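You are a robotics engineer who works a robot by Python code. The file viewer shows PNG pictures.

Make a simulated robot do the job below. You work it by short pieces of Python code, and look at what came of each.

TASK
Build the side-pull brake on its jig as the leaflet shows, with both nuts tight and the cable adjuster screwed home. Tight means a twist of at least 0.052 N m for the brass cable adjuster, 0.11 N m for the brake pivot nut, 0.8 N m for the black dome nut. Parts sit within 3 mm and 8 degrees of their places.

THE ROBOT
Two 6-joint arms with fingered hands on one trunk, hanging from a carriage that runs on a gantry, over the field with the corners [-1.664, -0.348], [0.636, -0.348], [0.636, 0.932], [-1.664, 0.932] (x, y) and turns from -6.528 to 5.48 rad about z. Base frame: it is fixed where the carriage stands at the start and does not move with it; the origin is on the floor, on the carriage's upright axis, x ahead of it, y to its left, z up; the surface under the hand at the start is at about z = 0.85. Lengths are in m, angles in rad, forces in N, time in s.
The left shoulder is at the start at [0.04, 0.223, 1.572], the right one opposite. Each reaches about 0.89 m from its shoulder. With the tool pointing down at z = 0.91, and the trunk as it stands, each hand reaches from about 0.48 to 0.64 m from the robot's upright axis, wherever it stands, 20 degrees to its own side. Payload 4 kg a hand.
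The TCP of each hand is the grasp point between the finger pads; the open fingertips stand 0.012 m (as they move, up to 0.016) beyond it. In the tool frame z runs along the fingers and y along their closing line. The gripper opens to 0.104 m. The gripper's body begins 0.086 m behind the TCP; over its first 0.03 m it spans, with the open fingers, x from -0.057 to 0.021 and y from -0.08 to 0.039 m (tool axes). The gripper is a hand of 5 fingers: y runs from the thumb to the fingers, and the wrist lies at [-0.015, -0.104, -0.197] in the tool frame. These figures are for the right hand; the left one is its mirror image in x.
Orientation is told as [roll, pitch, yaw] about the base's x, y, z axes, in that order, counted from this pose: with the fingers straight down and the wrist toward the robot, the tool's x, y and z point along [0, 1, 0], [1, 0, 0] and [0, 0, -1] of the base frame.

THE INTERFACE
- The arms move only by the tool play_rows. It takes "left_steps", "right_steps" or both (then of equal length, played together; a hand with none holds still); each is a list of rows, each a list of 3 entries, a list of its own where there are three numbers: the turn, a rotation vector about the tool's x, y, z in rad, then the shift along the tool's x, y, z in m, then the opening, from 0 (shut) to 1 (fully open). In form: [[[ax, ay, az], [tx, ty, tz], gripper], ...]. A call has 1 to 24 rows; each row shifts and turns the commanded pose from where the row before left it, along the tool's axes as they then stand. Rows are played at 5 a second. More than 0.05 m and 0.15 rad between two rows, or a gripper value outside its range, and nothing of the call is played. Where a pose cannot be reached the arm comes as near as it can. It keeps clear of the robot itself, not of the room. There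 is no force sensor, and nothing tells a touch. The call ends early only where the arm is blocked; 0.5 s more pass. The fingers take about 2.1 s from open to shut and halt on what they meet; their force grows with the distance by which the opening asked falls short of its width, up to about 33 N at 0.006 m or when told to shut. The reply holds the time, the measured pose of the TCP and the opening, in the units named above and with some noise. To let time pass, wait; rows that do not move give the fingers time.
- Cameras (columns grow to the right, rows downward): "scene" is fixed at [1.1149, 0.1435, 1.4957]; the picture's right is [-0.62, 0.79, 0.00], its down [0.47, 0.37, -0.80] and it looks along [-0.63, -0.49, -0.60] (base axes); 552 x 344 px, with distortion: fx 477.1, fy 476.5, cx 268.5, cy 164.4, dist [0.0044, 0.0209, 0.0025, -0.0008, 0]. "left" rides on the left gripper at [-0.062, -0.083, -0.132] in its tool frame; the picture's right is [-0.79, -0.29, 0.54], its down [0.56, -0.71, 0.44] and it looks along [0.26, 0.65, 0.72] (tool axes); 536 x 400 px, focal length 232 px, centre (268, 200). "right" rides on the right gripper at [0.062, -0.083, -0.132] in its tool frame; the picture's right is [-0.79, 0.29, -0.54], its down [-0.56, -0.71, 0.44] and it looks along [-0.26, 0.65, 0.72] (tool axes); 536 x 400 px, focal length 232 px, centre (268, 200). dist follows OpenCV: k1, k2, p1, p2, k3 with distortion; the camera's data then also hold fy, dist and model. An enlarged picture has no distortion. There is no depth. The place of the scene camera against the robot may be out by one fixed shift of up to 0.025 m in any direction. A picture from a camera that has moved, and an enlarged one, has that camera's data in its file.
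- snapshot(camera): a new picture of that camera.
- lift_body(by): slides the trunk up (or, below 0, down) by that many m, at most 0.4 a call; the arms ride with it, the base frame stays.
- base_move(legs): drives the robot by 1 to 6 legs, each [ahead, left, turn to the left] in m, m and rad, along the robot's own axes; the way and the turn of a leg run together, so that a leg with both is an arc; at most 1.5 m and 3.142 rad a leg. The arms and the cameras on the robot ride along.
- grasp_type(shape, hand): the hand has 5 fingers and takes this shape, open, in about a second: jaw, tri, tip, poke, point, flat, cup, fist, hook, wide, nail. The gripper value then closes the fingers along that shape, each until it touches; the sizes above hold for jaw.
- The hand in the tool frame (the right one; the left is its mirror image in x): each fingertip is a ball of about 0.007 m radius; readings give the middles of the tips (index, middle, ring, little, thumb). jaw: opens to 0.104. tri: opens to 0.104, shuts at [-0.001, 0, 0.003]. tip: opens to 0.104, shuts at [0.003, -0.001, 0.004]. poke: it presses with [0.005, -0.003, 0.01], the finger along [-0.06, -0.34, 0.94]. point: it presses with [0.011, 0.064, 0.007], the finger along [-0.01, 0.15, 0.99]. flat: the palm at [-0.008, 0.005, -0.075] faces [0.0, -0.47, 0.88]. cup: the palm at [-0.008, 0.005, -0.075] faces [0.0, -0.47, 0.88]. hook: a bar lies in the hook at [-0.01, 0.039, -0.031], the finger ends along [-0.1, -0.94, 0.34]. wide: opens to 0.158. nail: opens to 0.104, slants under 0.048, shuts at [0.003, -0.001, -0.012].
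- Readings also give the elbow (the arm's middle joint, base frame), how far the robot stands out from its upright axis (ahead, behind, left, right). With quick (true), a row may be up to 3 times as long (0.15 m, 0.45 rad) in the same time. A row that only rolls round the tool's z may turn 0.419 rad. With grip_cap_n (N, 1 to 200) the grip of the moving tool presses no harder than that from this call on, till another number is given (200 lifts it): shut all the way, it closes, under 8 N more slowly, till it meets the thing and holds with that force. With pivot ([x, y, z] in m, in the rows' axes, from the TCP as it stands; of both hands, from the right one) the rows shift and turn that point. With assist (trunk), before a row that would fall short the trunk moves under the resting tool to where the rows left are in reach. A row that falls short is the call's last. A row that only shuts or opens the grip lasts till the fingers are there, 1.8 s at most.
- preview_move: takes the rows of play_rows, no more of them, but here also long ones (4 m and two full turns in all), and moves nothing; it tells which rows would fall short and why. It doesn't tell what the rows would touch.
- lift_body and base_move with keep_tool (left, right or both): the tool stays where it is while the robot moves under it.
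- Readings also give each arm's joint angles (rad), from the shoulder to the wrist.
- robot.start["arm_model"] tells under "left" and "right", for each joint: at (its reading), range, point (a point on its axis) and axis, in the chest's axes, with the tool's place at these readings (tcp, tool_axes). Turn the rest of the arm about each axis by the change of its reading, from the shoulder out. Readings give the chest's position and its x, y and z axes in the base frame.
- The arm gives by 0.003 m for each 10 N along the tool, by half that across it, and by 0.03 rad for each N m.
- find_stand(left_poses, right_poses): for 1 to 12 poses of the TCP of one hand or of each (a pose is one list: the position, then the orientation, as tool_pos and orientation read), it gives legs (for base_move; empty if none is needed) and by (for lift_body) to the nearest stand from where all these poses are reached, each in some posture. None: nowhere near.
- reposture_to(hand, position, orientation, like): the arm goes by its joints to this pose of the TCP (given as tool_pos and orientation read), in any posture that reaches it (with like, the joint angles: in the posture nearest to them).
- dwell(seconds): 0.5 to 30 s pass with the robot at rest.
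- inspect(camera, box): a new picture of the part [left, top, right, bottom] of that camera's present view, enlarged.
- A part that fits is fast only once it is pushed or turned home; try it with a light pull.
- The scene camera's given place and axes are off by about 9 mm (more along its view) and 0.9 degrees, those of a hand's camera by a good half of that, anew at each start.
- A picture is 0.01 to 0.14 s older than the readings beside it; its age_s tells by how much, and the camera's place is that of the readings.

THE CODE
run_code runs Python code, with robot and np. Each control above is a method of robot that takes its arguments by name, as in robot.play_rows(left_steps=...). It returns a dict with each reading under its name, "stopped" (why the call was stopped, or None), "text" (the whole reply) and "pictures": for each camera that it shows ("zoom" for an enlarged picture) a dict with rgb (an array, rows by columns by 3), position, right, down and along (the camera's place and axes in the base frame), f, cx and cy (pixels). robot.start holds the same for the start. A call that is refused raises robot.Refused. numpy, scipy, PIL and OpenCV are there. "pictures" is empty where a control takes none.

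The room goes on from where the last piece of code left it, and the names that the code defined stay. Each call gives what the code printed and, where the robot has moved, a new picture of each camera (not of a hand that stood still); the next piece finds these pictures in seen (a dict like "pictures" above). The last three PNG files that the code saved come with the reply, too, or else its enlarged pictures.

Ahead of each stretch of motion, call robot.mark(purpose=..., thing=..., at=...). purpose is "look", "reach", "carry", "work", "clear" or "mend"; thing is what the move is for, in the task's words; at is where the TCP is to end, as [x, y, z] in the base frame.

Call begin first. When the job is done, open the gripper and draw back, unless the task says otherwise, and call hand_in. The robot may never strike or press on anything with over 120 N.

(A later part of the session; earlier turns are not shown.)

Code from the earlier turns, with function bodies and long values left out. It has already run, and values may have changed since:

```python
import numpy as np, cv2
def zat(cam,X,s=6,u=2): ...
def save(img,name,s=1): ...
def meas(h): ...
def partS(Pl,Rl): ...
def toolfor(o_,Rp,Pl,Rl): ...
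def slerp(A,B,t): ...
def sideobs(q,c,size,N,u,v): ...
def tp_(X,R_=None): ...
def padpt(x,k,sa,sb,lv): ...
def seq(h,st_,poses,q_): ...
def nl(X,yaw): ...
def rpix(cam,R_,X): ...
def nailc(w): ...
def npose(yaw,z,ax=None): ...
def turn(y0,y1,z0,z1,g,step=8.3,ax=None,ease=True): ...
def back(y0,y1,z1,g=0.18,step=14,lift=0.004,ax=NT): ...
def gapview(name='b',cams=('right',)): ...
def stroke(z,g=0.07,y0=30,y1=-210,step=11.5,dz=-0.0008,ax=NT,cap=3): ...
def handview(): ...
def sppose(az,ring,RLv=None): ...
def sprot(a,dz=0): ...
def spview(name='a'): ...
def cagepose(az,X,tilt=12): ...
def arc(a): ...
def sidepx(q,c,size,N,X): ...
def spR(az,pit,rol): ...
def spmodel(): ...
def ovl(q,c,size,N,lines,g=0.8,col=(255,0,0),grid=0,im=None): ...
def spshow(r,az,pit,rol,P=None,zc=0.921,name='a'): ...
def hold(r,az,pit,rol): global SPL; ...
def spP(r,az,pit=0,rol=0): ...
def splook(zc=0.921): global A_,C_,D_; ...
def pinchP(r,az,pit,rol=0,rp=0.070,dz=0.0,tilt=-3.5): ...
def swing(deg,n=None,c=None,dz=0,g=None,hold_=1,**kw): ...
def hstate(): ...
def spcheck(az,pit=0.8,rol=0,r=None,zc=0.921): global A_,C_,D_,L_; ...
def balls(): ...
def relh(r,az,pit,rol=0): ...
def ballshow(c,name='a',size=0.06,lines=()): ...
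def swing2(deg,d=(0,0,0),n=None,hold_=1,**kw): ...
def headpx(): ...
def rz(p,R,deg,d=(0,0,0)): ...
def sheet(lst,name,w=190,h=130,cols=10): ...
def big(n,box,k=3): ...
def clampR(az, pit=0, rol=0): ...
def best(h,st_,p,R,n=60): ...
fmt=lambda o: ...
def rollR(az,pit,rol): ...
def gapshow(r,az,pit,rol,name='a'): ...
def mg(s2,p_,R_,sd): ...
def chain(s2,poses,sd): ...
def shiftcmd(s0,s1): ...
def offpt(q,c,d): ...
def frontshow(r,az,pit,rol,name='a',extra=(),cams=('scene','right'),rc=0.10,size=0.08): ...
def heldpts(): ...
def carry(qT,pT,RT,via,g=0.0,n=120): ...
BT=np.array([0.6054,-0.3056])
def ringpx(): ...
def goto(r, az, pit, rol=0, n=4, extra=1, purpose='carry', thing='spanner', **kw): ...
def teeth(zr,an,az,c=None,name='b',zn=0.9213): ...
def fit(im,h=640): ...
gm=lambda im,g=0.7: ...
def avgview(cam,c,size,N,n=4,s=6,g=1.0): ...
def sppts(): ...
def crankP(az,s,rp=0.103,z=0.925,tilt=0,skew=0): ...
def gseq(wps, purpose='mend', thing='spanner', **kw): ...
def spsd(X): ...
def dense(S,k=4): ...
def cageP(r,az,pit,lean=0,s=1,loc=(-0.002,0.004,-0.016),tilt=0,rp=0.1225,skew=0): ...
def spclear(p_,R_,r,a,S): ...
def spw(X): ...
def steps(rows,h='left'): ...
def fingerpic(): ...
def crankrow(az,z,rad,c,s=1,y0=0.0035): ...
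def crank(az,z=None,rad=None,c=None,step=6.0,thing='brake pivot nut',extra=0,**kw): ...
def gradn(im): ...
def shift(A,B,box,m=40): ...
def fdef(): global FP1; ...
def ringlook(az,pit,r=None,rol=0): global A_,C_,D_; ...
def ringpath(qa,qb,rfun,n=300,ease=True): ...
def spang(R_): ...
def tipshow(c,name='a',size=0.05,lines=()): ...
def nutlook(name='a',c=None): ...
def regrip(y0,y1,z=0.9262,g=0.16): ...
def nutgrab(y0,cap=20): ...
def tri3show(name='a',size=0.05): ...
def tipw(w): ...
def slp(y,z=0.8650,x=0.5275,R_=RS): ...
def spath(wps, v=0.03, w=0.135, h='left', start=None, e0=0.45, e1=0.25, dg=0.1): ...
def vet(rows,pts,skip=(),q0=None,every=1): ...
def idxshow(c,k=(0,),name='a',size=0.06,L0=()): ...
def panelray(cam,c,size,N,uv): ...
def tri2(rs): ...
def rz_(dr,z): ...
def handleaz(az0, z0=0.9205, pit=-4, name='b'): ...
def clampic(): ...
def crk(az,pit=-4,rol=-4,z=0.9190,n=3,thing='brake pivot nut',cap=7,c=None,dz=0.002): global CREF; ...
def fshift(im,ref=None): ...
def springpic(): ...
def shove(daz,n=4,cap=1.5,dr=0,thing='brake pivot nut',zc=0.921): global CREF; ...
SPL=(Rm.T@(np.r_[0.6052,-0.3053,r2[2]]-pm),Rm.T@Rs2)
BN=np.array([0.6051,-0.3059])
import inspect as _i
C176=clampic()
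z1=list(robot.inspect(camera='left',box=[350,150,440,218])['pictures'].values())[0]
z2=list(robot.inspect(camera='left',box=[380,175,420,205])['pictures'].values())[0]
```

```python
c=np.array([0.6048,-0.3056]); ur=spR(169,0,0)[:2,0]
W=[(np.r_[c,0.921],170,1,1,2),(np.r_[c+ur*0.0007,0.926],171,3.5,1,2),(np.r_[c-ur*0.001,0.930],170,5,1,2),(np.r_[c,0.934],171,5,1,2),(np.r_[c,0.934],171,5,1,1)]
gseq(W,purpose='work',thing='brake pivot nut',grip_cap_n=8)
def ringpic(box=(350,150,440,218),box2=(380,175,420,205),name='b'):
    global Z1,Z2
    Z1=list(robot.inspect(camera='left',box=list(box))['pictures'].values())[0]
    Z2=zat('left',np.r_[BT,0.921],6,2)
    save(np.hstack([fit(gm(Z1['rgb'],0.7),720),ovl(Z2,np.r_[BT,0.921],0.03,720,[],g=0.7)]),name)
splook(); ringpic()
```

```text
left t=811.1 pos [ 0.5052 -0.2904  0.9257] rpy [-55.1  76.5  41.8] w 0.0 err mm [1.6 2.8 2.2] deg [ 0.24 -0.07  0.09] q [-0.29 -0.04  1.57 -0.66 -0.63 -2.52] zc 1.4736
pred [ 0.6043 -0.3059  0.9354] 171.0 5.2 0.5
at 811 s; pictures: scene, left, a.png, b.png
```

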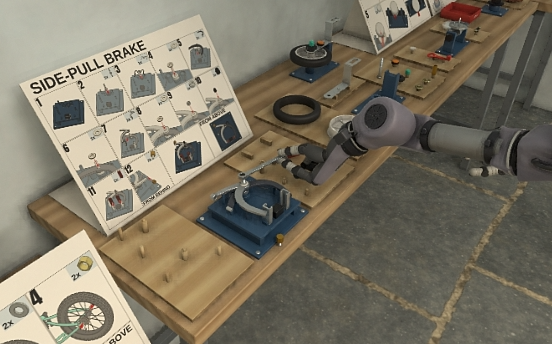

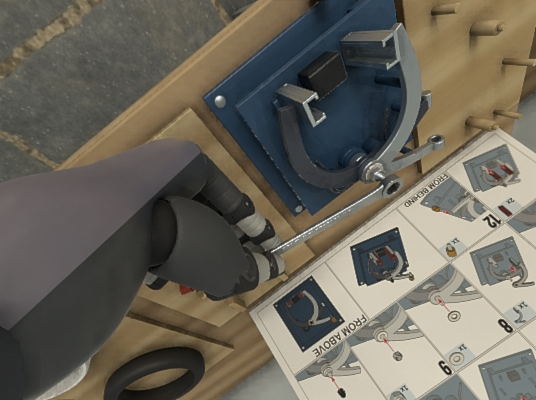

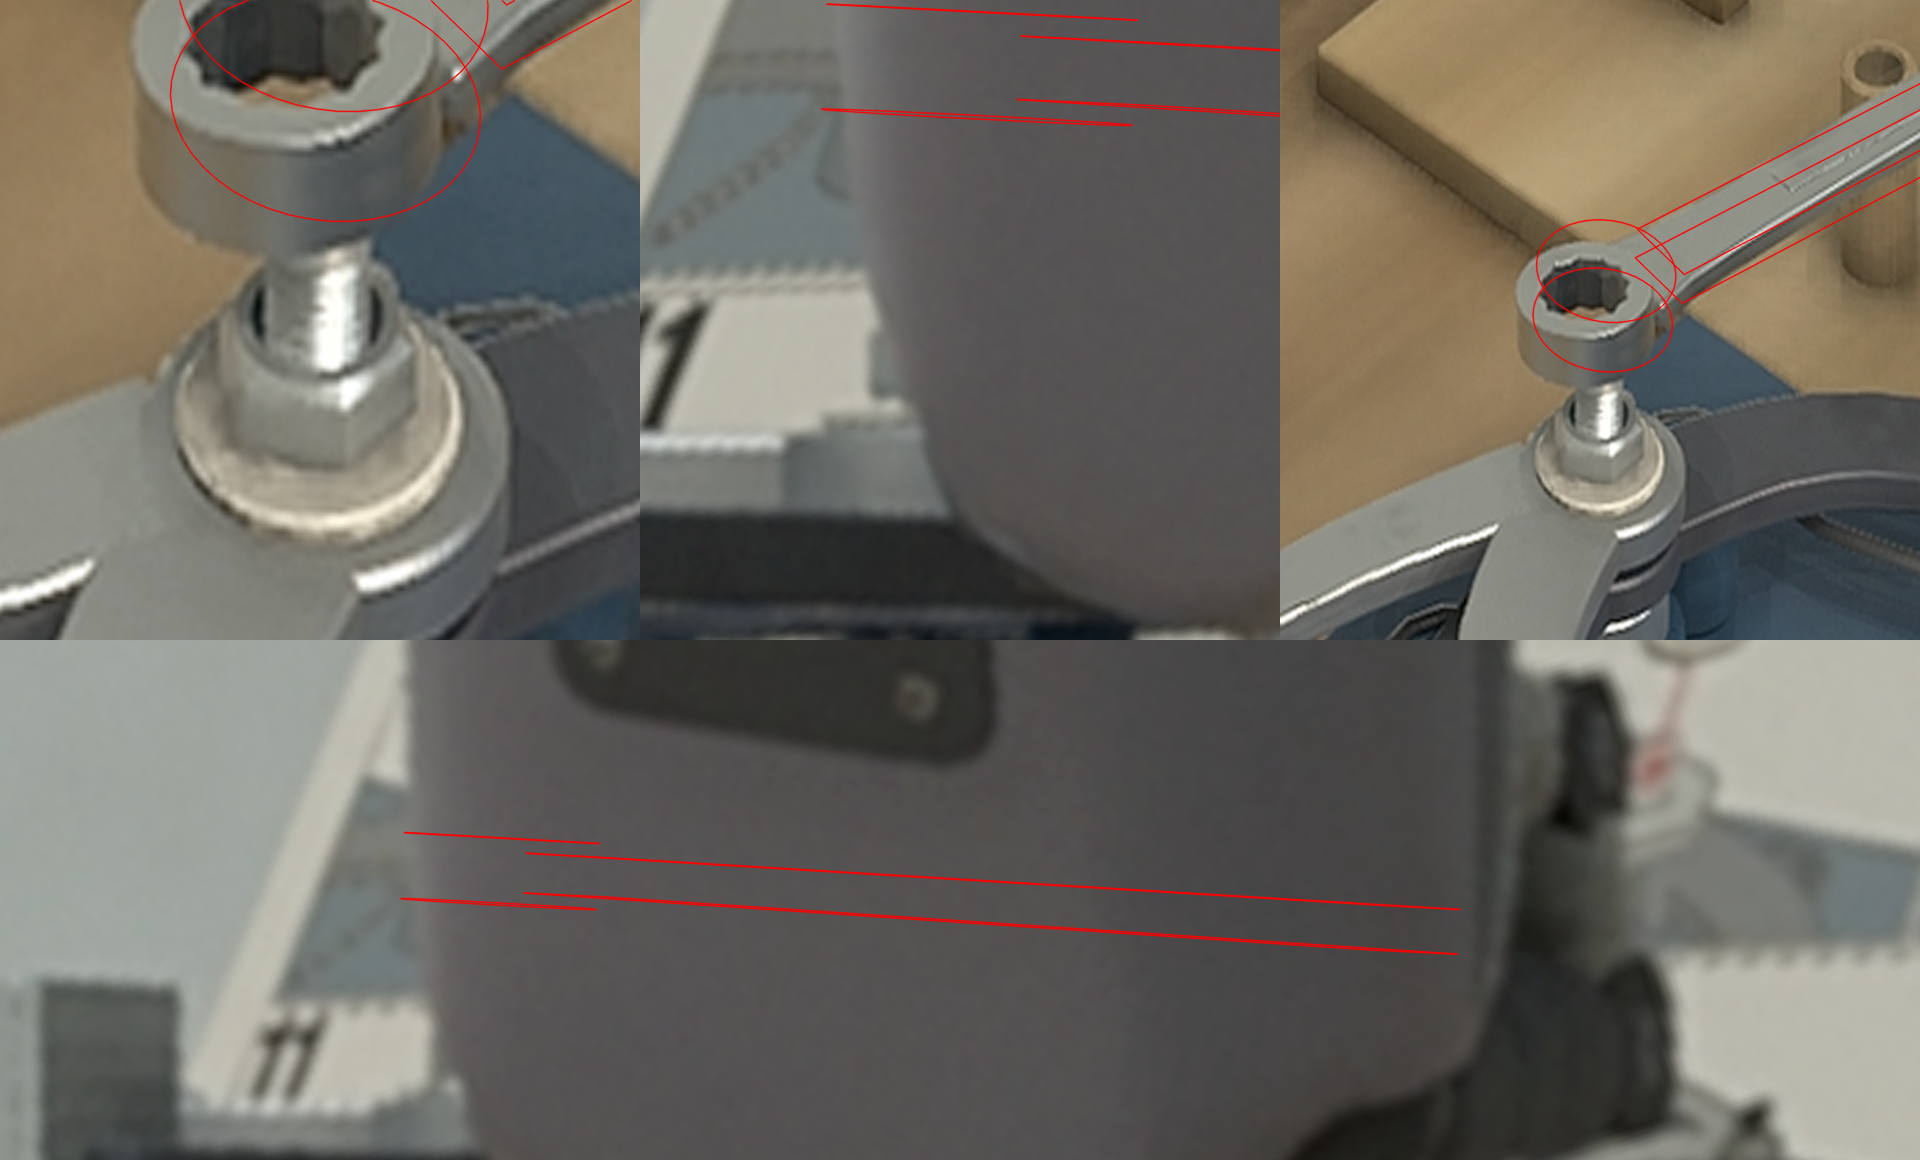

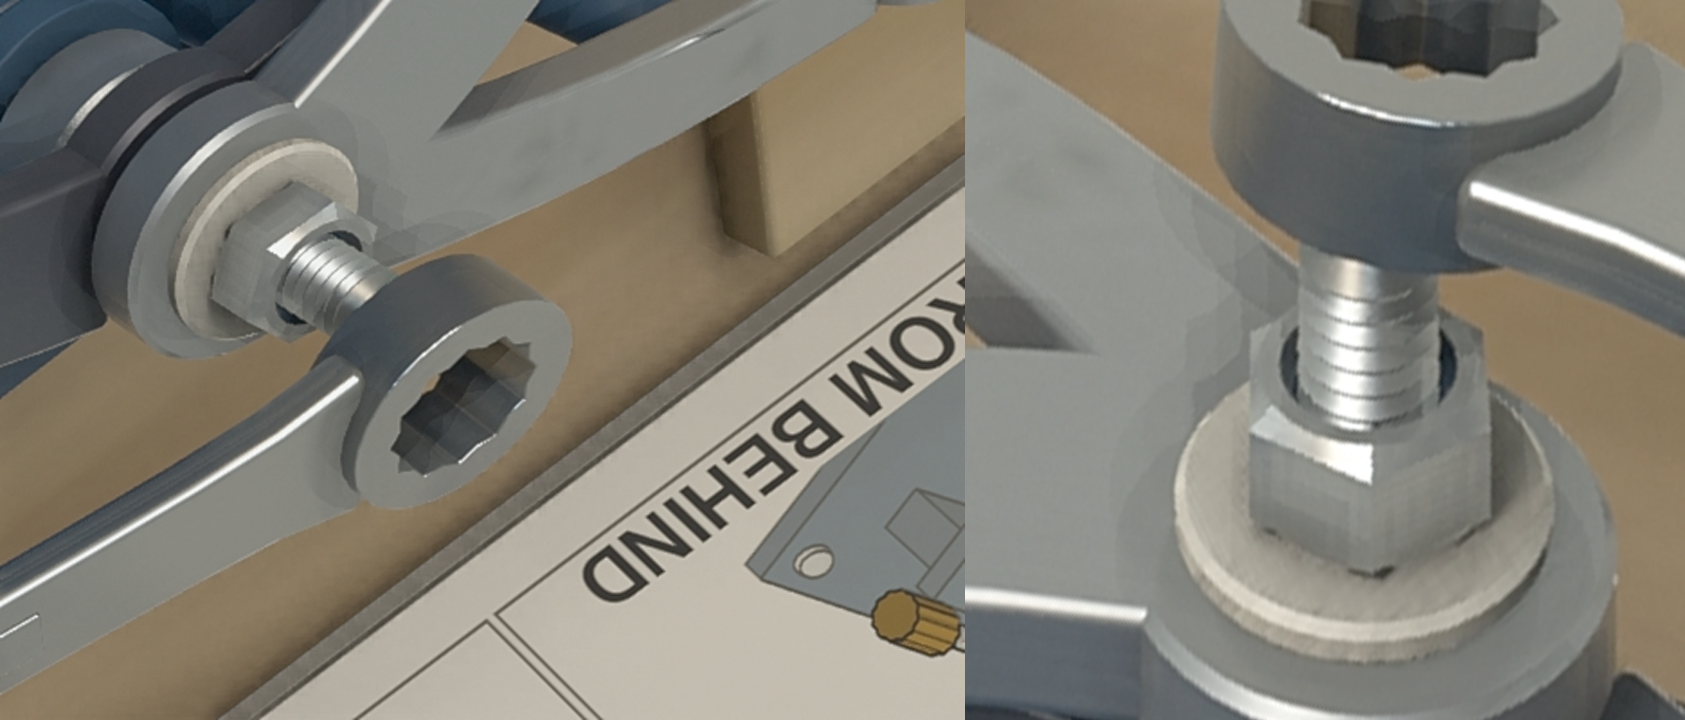

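```python
REFN=[zat('left',np.r_[BT,0.921],6,4)]; REFP=[meas('left')]
print('cam az',np.degrees(np.arctan2(*(np.array(REFN[0]['position'])[:2]-BN)[::-1]))%60, np.array(REFN[0]['position'])-np.r_[BN,0.921])
c=np.array([0.6048,-0.3059])
gseq([(np.r_[c,0.937],190,0,-1,3),(np.r_[c,0.937],212,-5,-3,3),(np.r_[c,0.9355],229,-7,-3,3),(np.r_[c,0.9345],233,-7.5,-3,2),(np.r_[c,0.9345],233,-7.5,-3,1)],purpose='work',thing='brake pivot nut',grip_cap_n=8)
splook(zc=0.926); ringpic()
```

```text
cam az 57.561257091386466 [-0.0726  0.1391  0.1144]
left t=813.7 pos [ 0.5494 -0.3857  0.9468] rpy [  2.5  76.  160. ] w 0.0 err mm [3.4 3.2 1.8] deg [-0.23 -0.13  0.17] q [ 0.37 -0.04  0.95 -0.74 -1.26 -1.53] zc 1.4736
pred [ 0.6093 -0.3057  0.934 ] 233.1 -7.6 -2.5
at 814 s; pictures: scene, left, a.png, b.png
```

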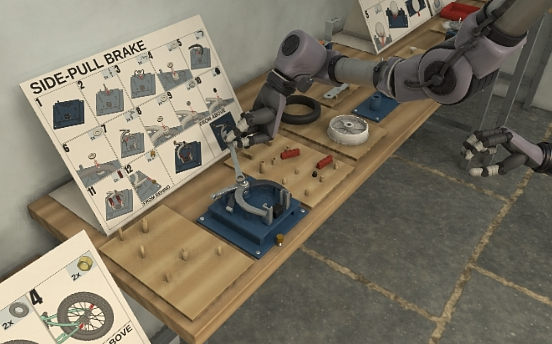

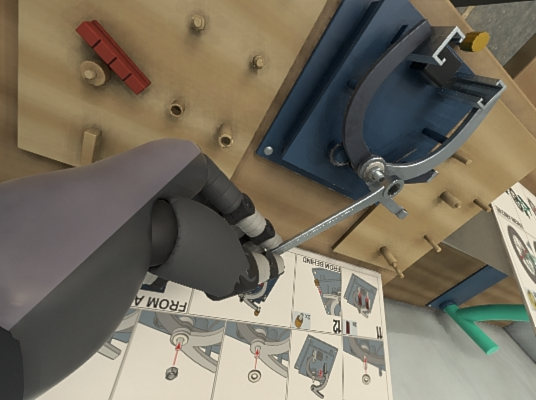

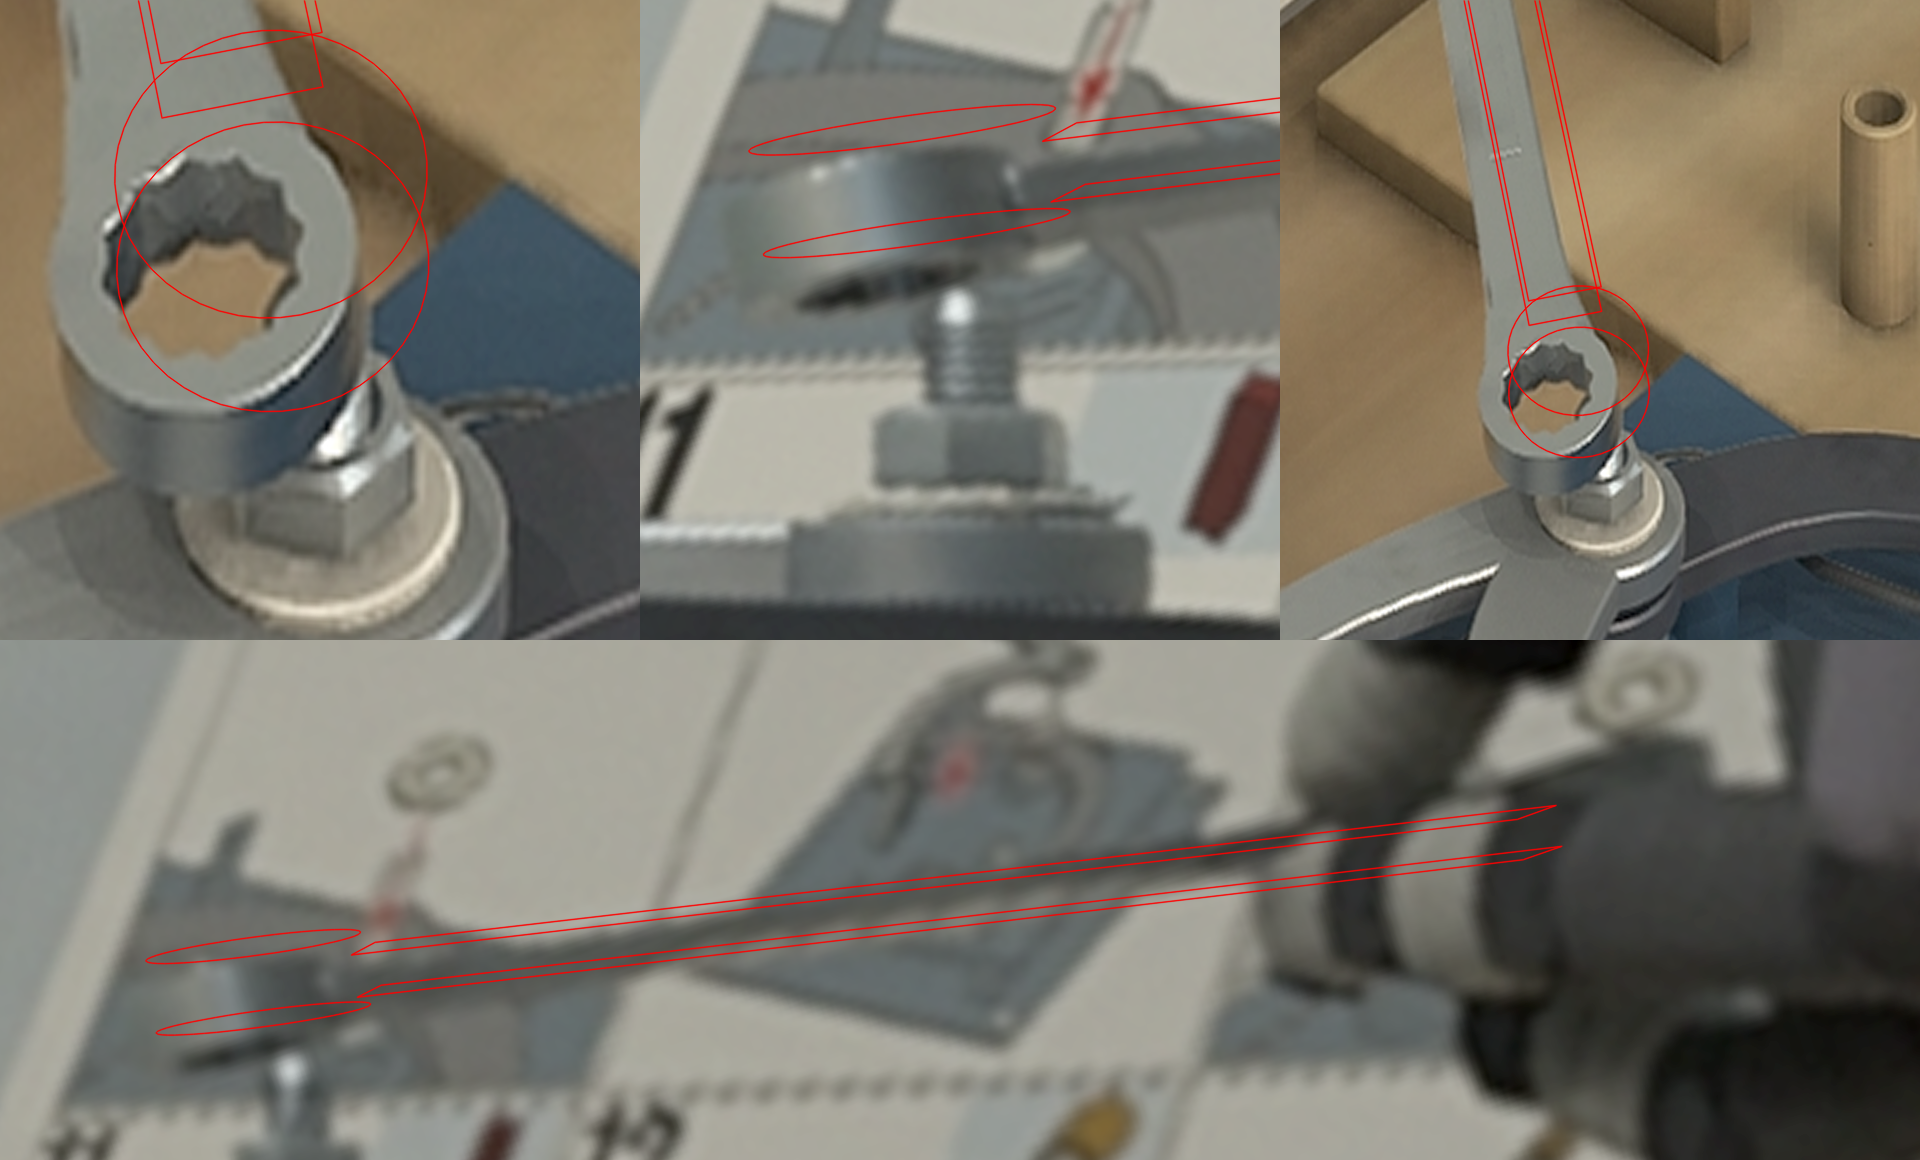

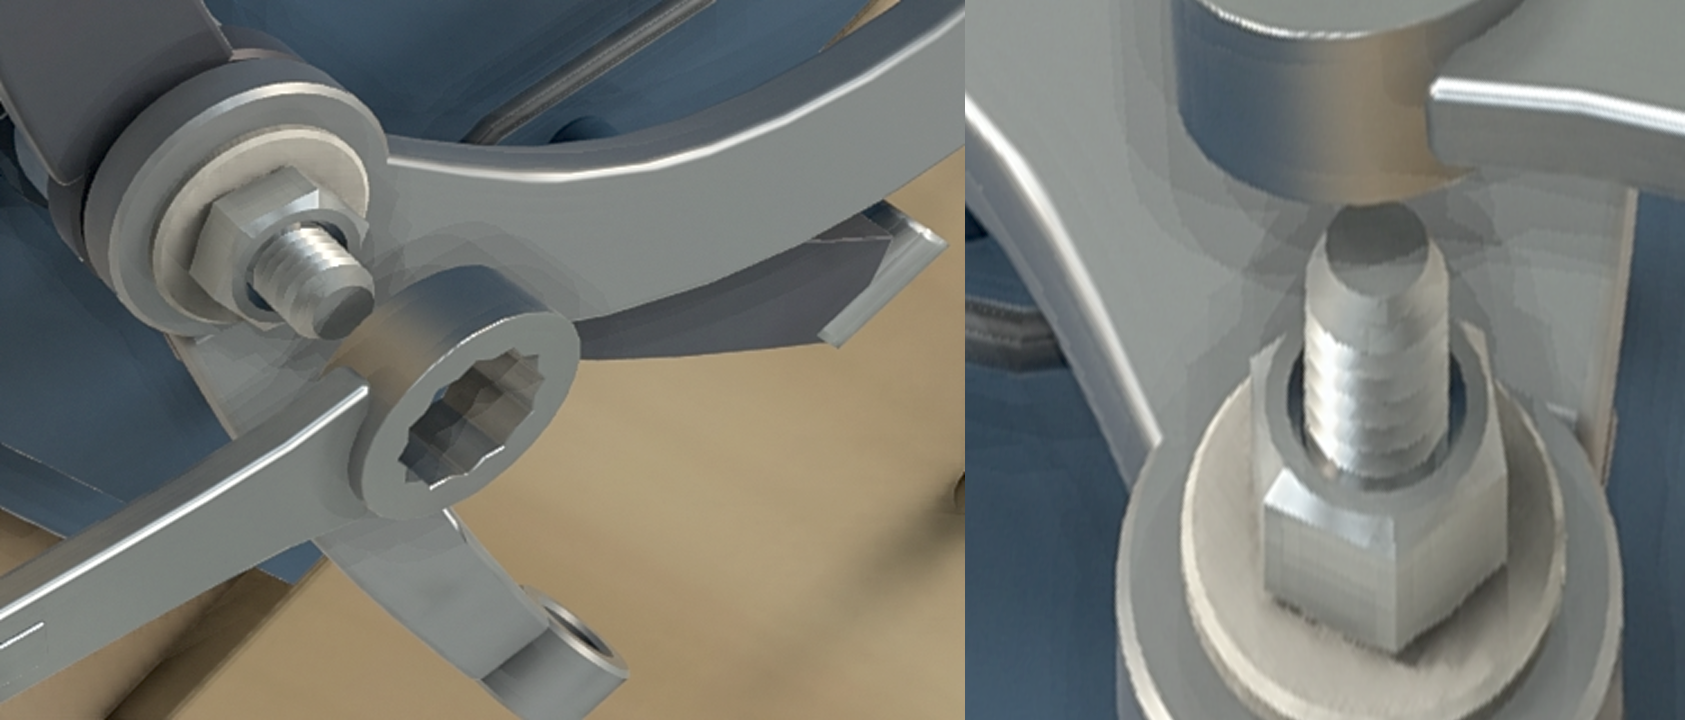

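```python
hold((0.6131,-0.3075,0.9315),230.8,-9.0,-2.5)
u=spR(233,0,0)[:,0]; rb=np.r_[BN,0]
gseq([(rz_(-2,0.9335),233,-7.5,-3,2),(rz_(-0.8,0.9325),233,-7.5,-3,1),(rz_(-0.8,0.9275),233,-7.5,-3,2),(rz_(-0.8,0.9275),233,-7.5,-3,1)],purpose='work',thing='brake pivot nut',grip_cap_n=8)
splook(zc=0.924)
```

```text
left t=815.0 pos [ 0.544  -0.3872  0.9416] rpy [ -4.3  75.9 155.7] w 0.0 err mm [2.4 2.2 3.4] deg [-0.15 -0.13  0.32] q [ 0.42 -0.04  0.85 -0.75 -1.28 -1.48] zc 1.4736
pred [ 0.6046 -0.3061  0.929 ] 233.2 -7.4 -3.1
at 815 s; pictures: scene, left, a.png
```

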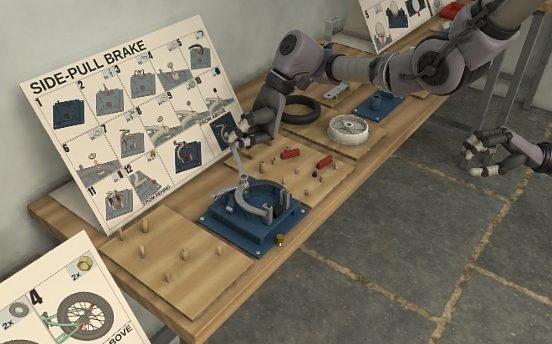

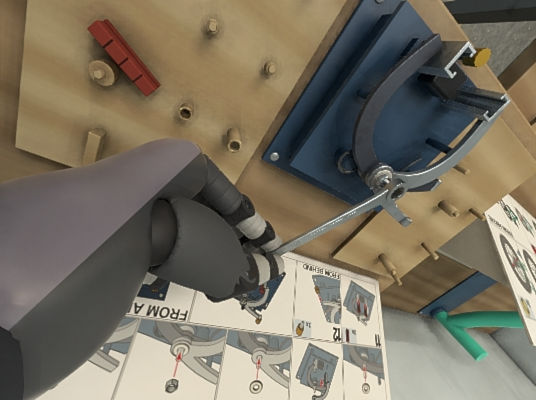

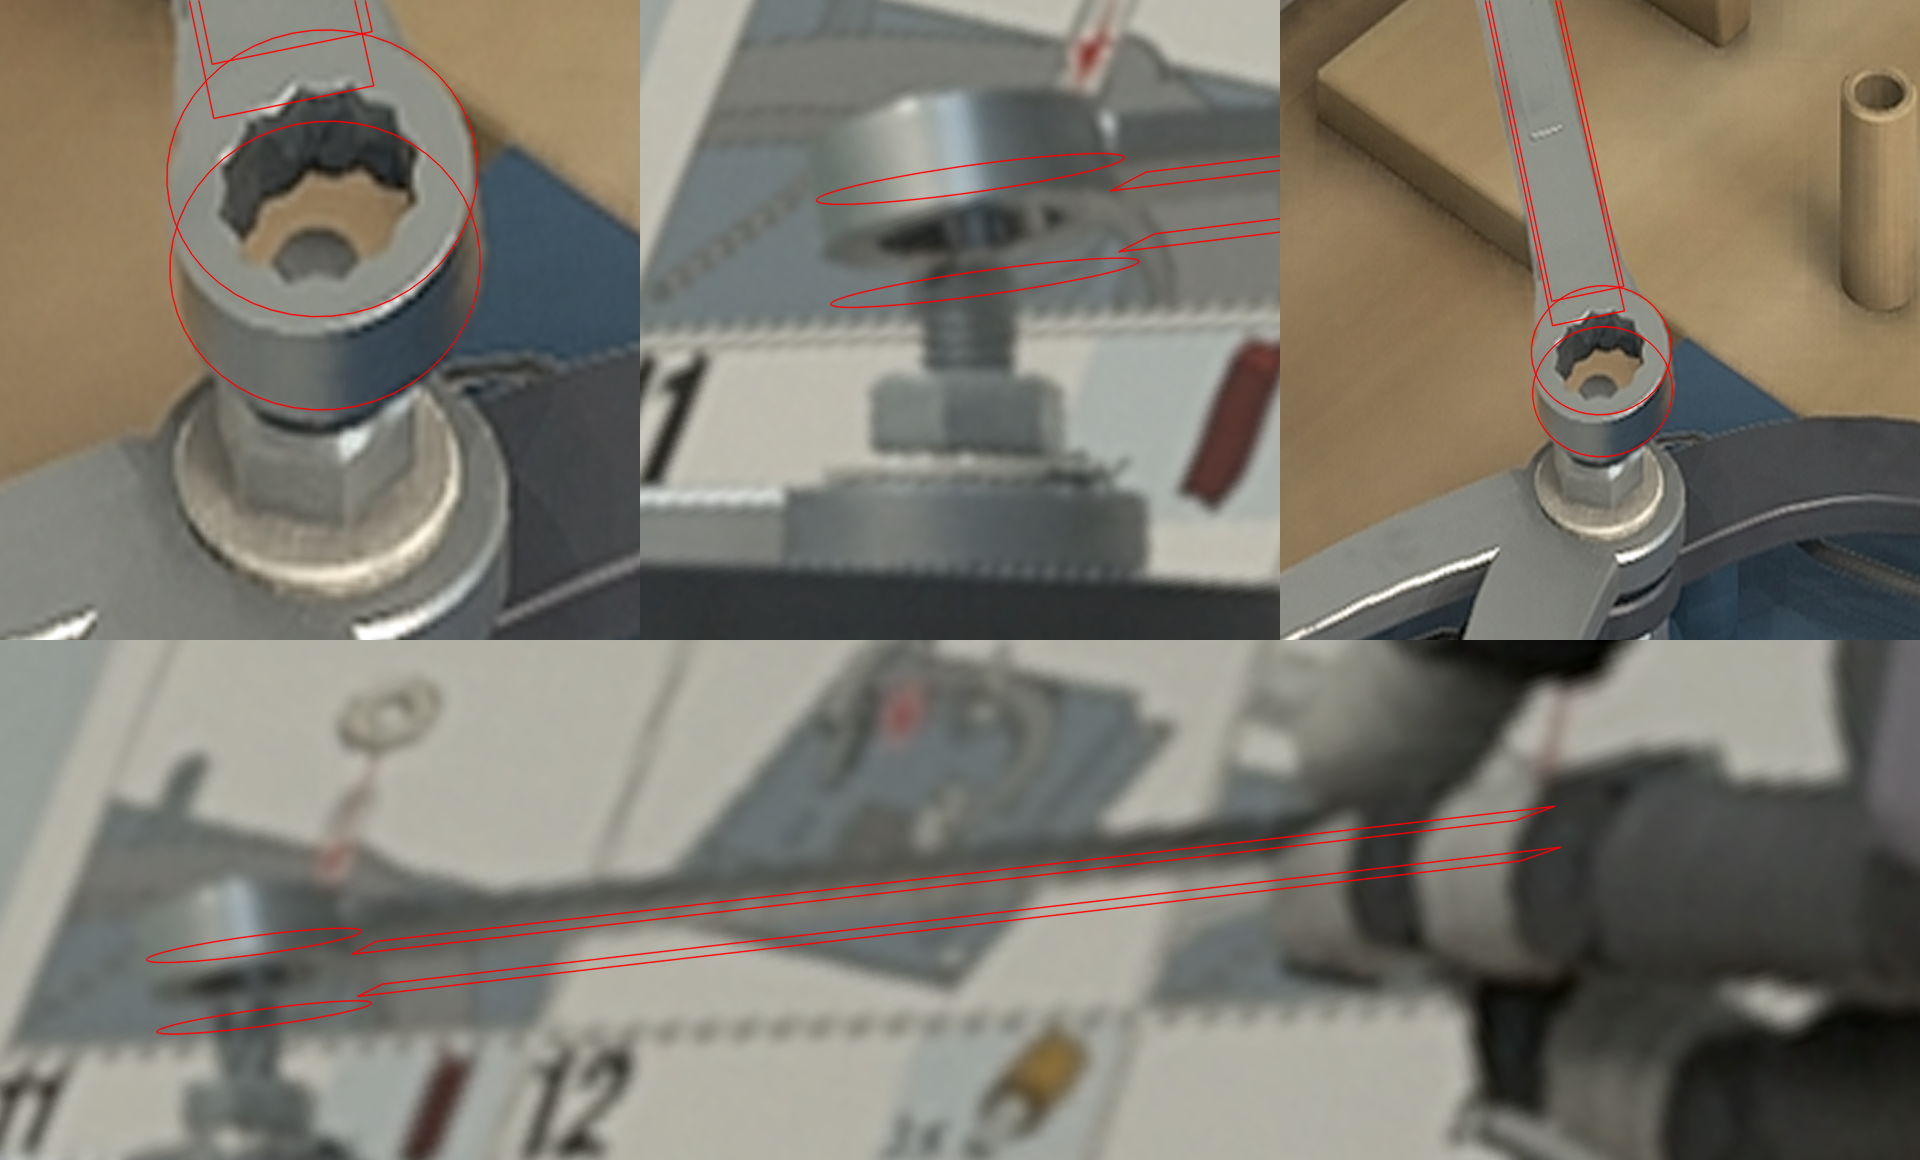

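```python
pm,Rm=meas('left'); r0=pm+Rm@SPL[0]; tc=np.array([-u[1],u[0],0])
ra=r0-u*0.0006+tc*0.0002; ra[2]=0.9245
rb2=r0-u*0.0022+tc*0.0003; rb2[2]=0.9205
gseq([(ra,233.2,-7.5,-2,2),(rb2,233.2,-7.5,-1.5,2),(rb2,233.2,-7.5,-1.5,1)],purpose='work',thing='brake pivot nut',grip_cap_n=8)
splook()
```

```text
left t=816.3 pos [ 0.5454 -0.3855  0.9314] rpy [ -3.2  77.2 156.7] w 0.0 err mm [2.2 2.4 1.6] deg [0.08 0.02 0.09] q [ 0.42 -0.04  0.8  -0.79 -1.24 -1.44] zc 1.4736
pred [ 0.6063 -0.3046  0.9189] 233.0 -7.4 -1.8
at 816 s; pictures: scene, left, a.png
```

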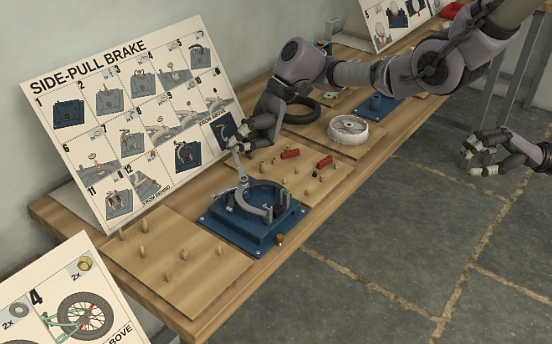

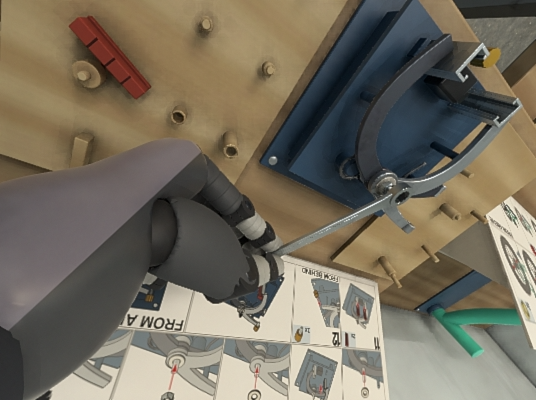

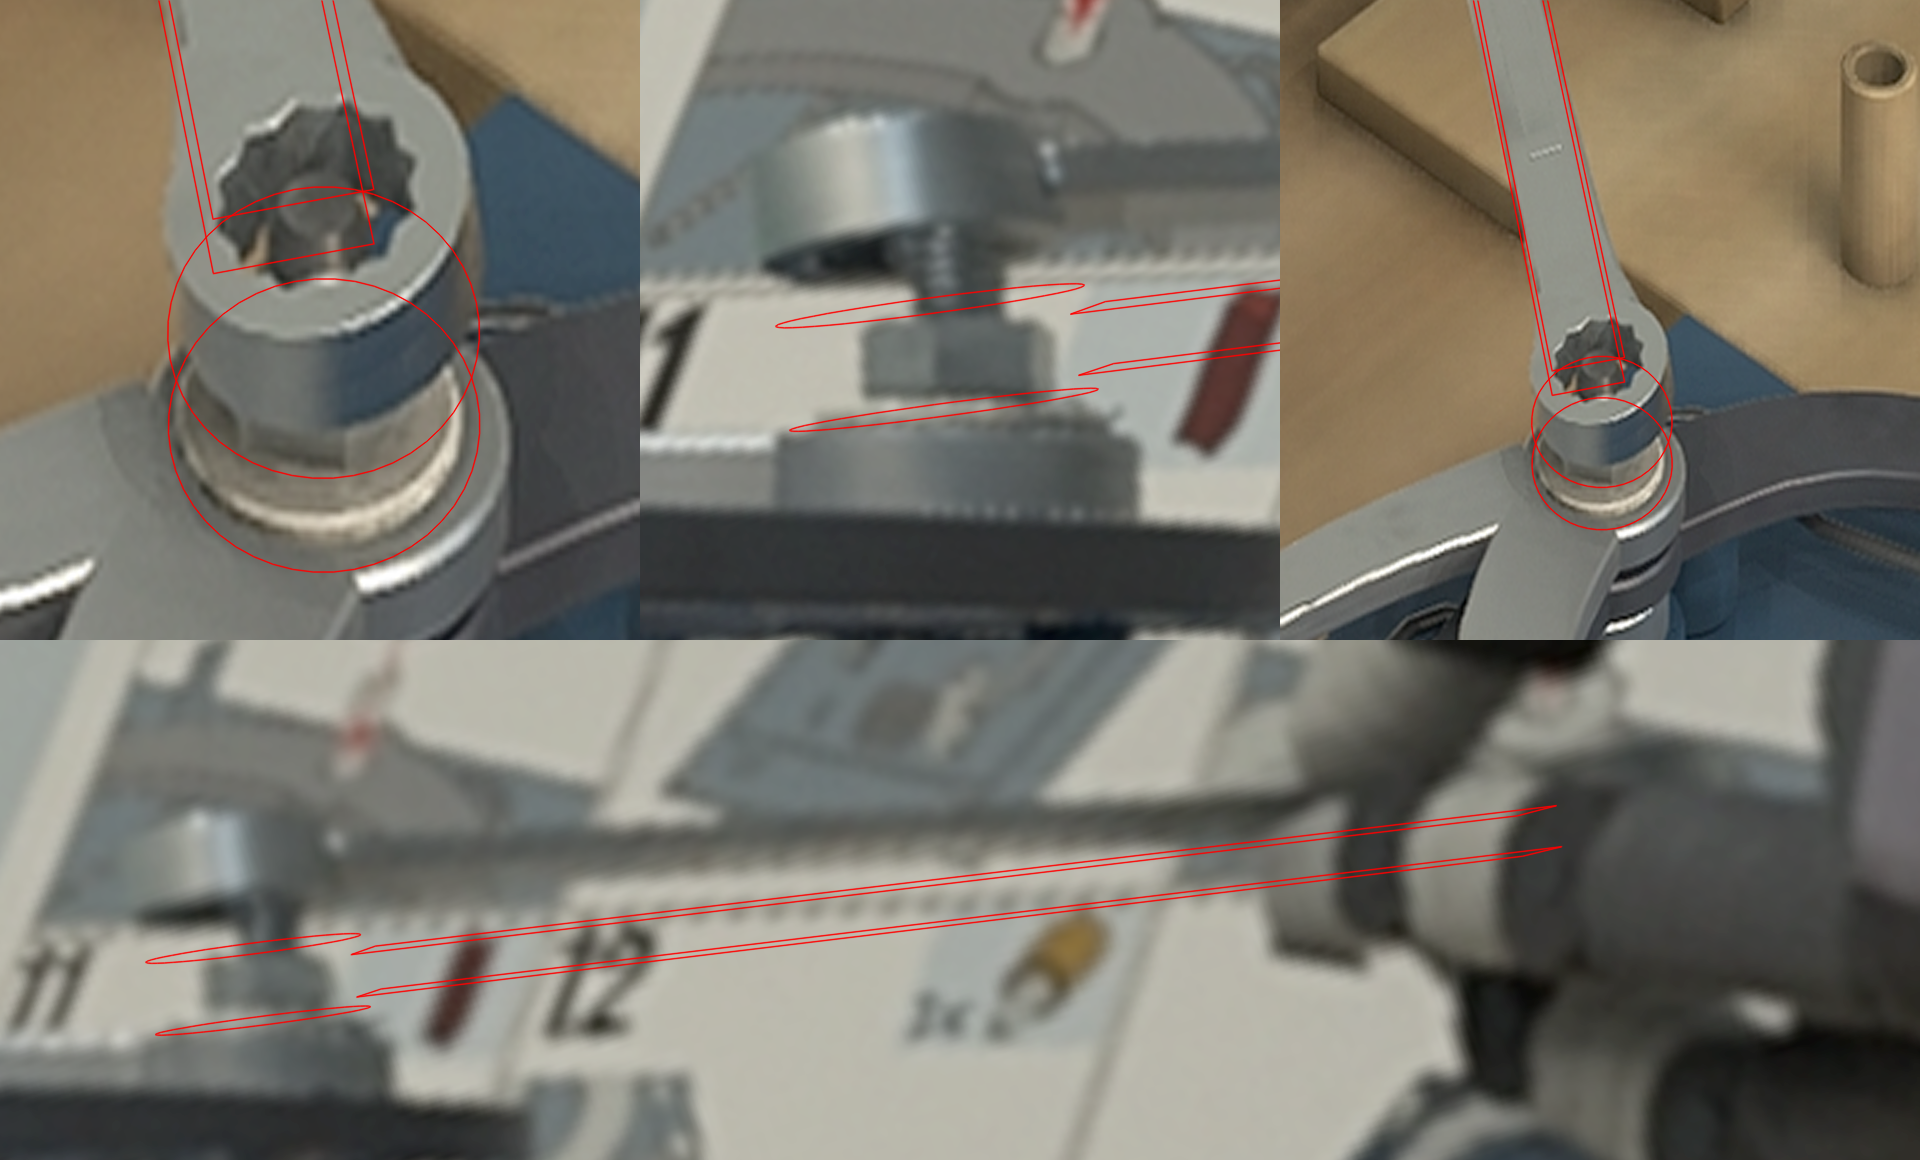

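```python
pm,Rm=meas('left'); r0=pm+Rm@SPL[0]
ra=r0+u*0.0012; ra[2]=0.9170
rb2=r0+u*0.0034; rb2[2]=0.9150
gseq([(ra,233,-7.5,-1.5,2),(rb2,233,-7.5,-1.5,4),(rb2,233,-7.5,-1.5,1)],purpose='work',thing='brake pivot nut',grip_cap_n=8)
splook()
```

```text
left t=817.8 pos [ 0.5427 -0.3867  0.929 ] rpy [ -2.6  77.7 157.3] w 0.0 err mm [1.5 3.9 2.9] deg [-0.01 -0.24  0.08] q [ 0.43 -0.05  0.77 -0.81 -1.23 -1.41] zc 1.4736
pred [ 0.6036 -0.3058  0.9165] 233.0 -7.4 -1.2
at 818 s; pictures: scene, left, a.png
```

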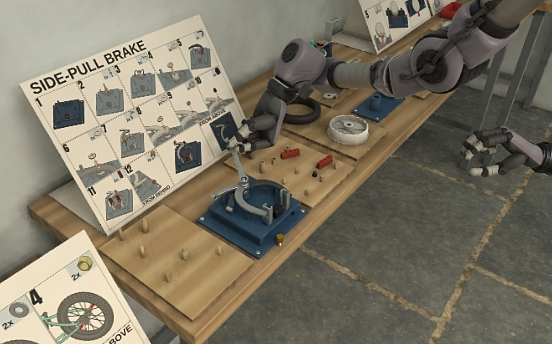

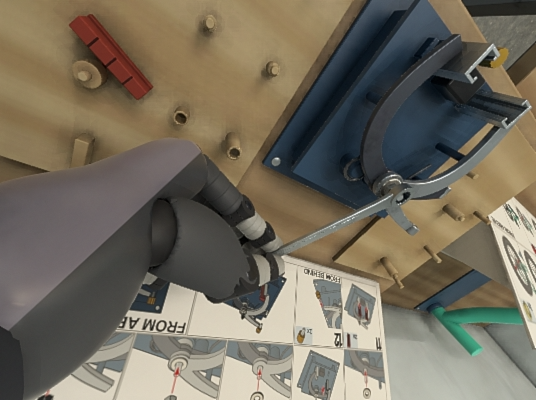

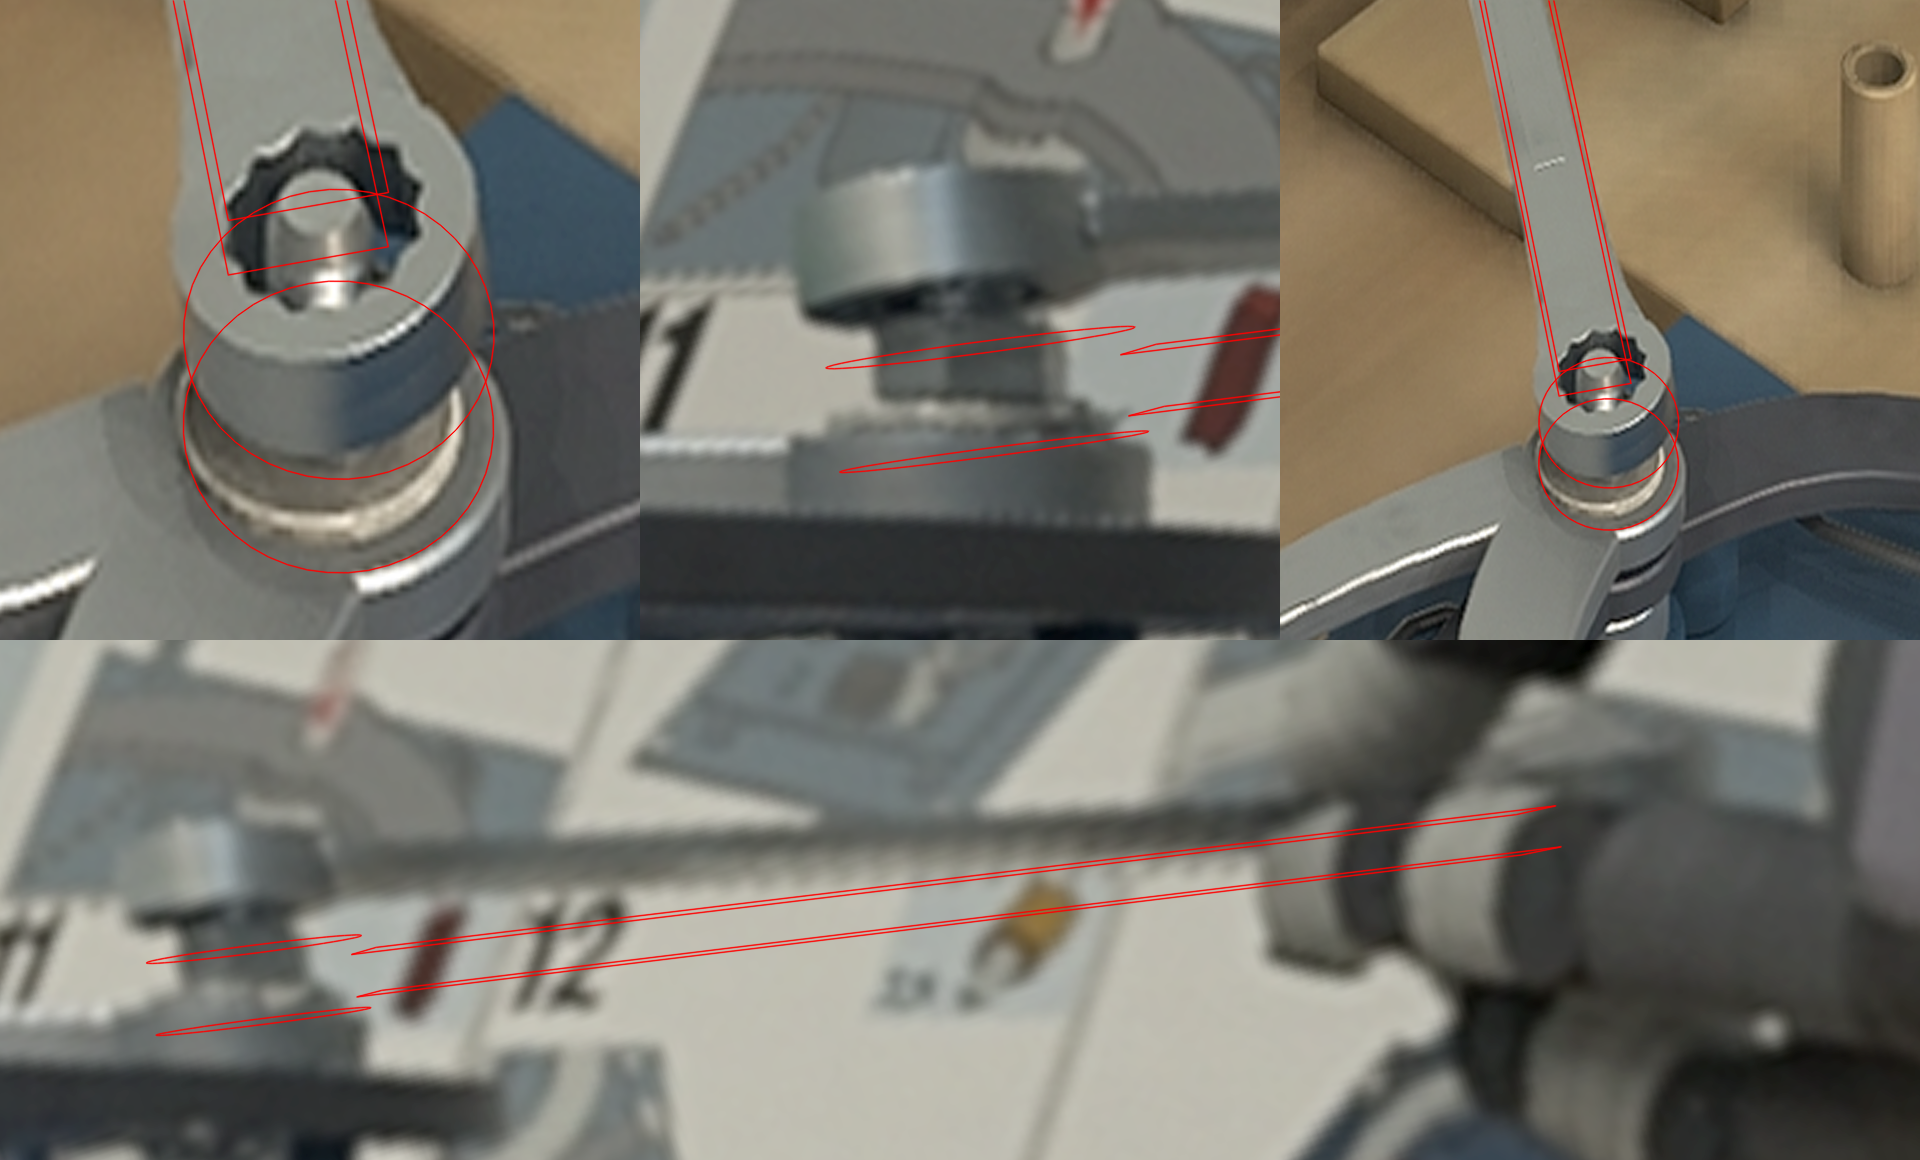

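```python
pm,Rm=meas('left'); r0=pm+Rm@SPL[0]
rb2=r0+u*0.0020+tc*0.0005; rb2[2]=0.9160
gseq([(rb2,233,-7.5,-1.5,4),(rb2,233,-7.5,-1.5,1)],purpose='work',thing='brake pivot nut',grip_cap_n=8)
splook()
```

```text
left t=819.0 pos [ 0.5417 -0.3894  0.9284] rpy [ -1.8  77.1 158.2] w 0.0 err mm [1.3 3.2 2.7] deg [-0.04  0.14  0.05] q [ 0.44 -0.05  0.76 -0.79 -1.22 -1.41] zc 1.4736
pred [ 0.6025 -0.3085  0.9153] 233.0 -7.8 -1.8
at 819 s; pictures: scene, left, a.png
```

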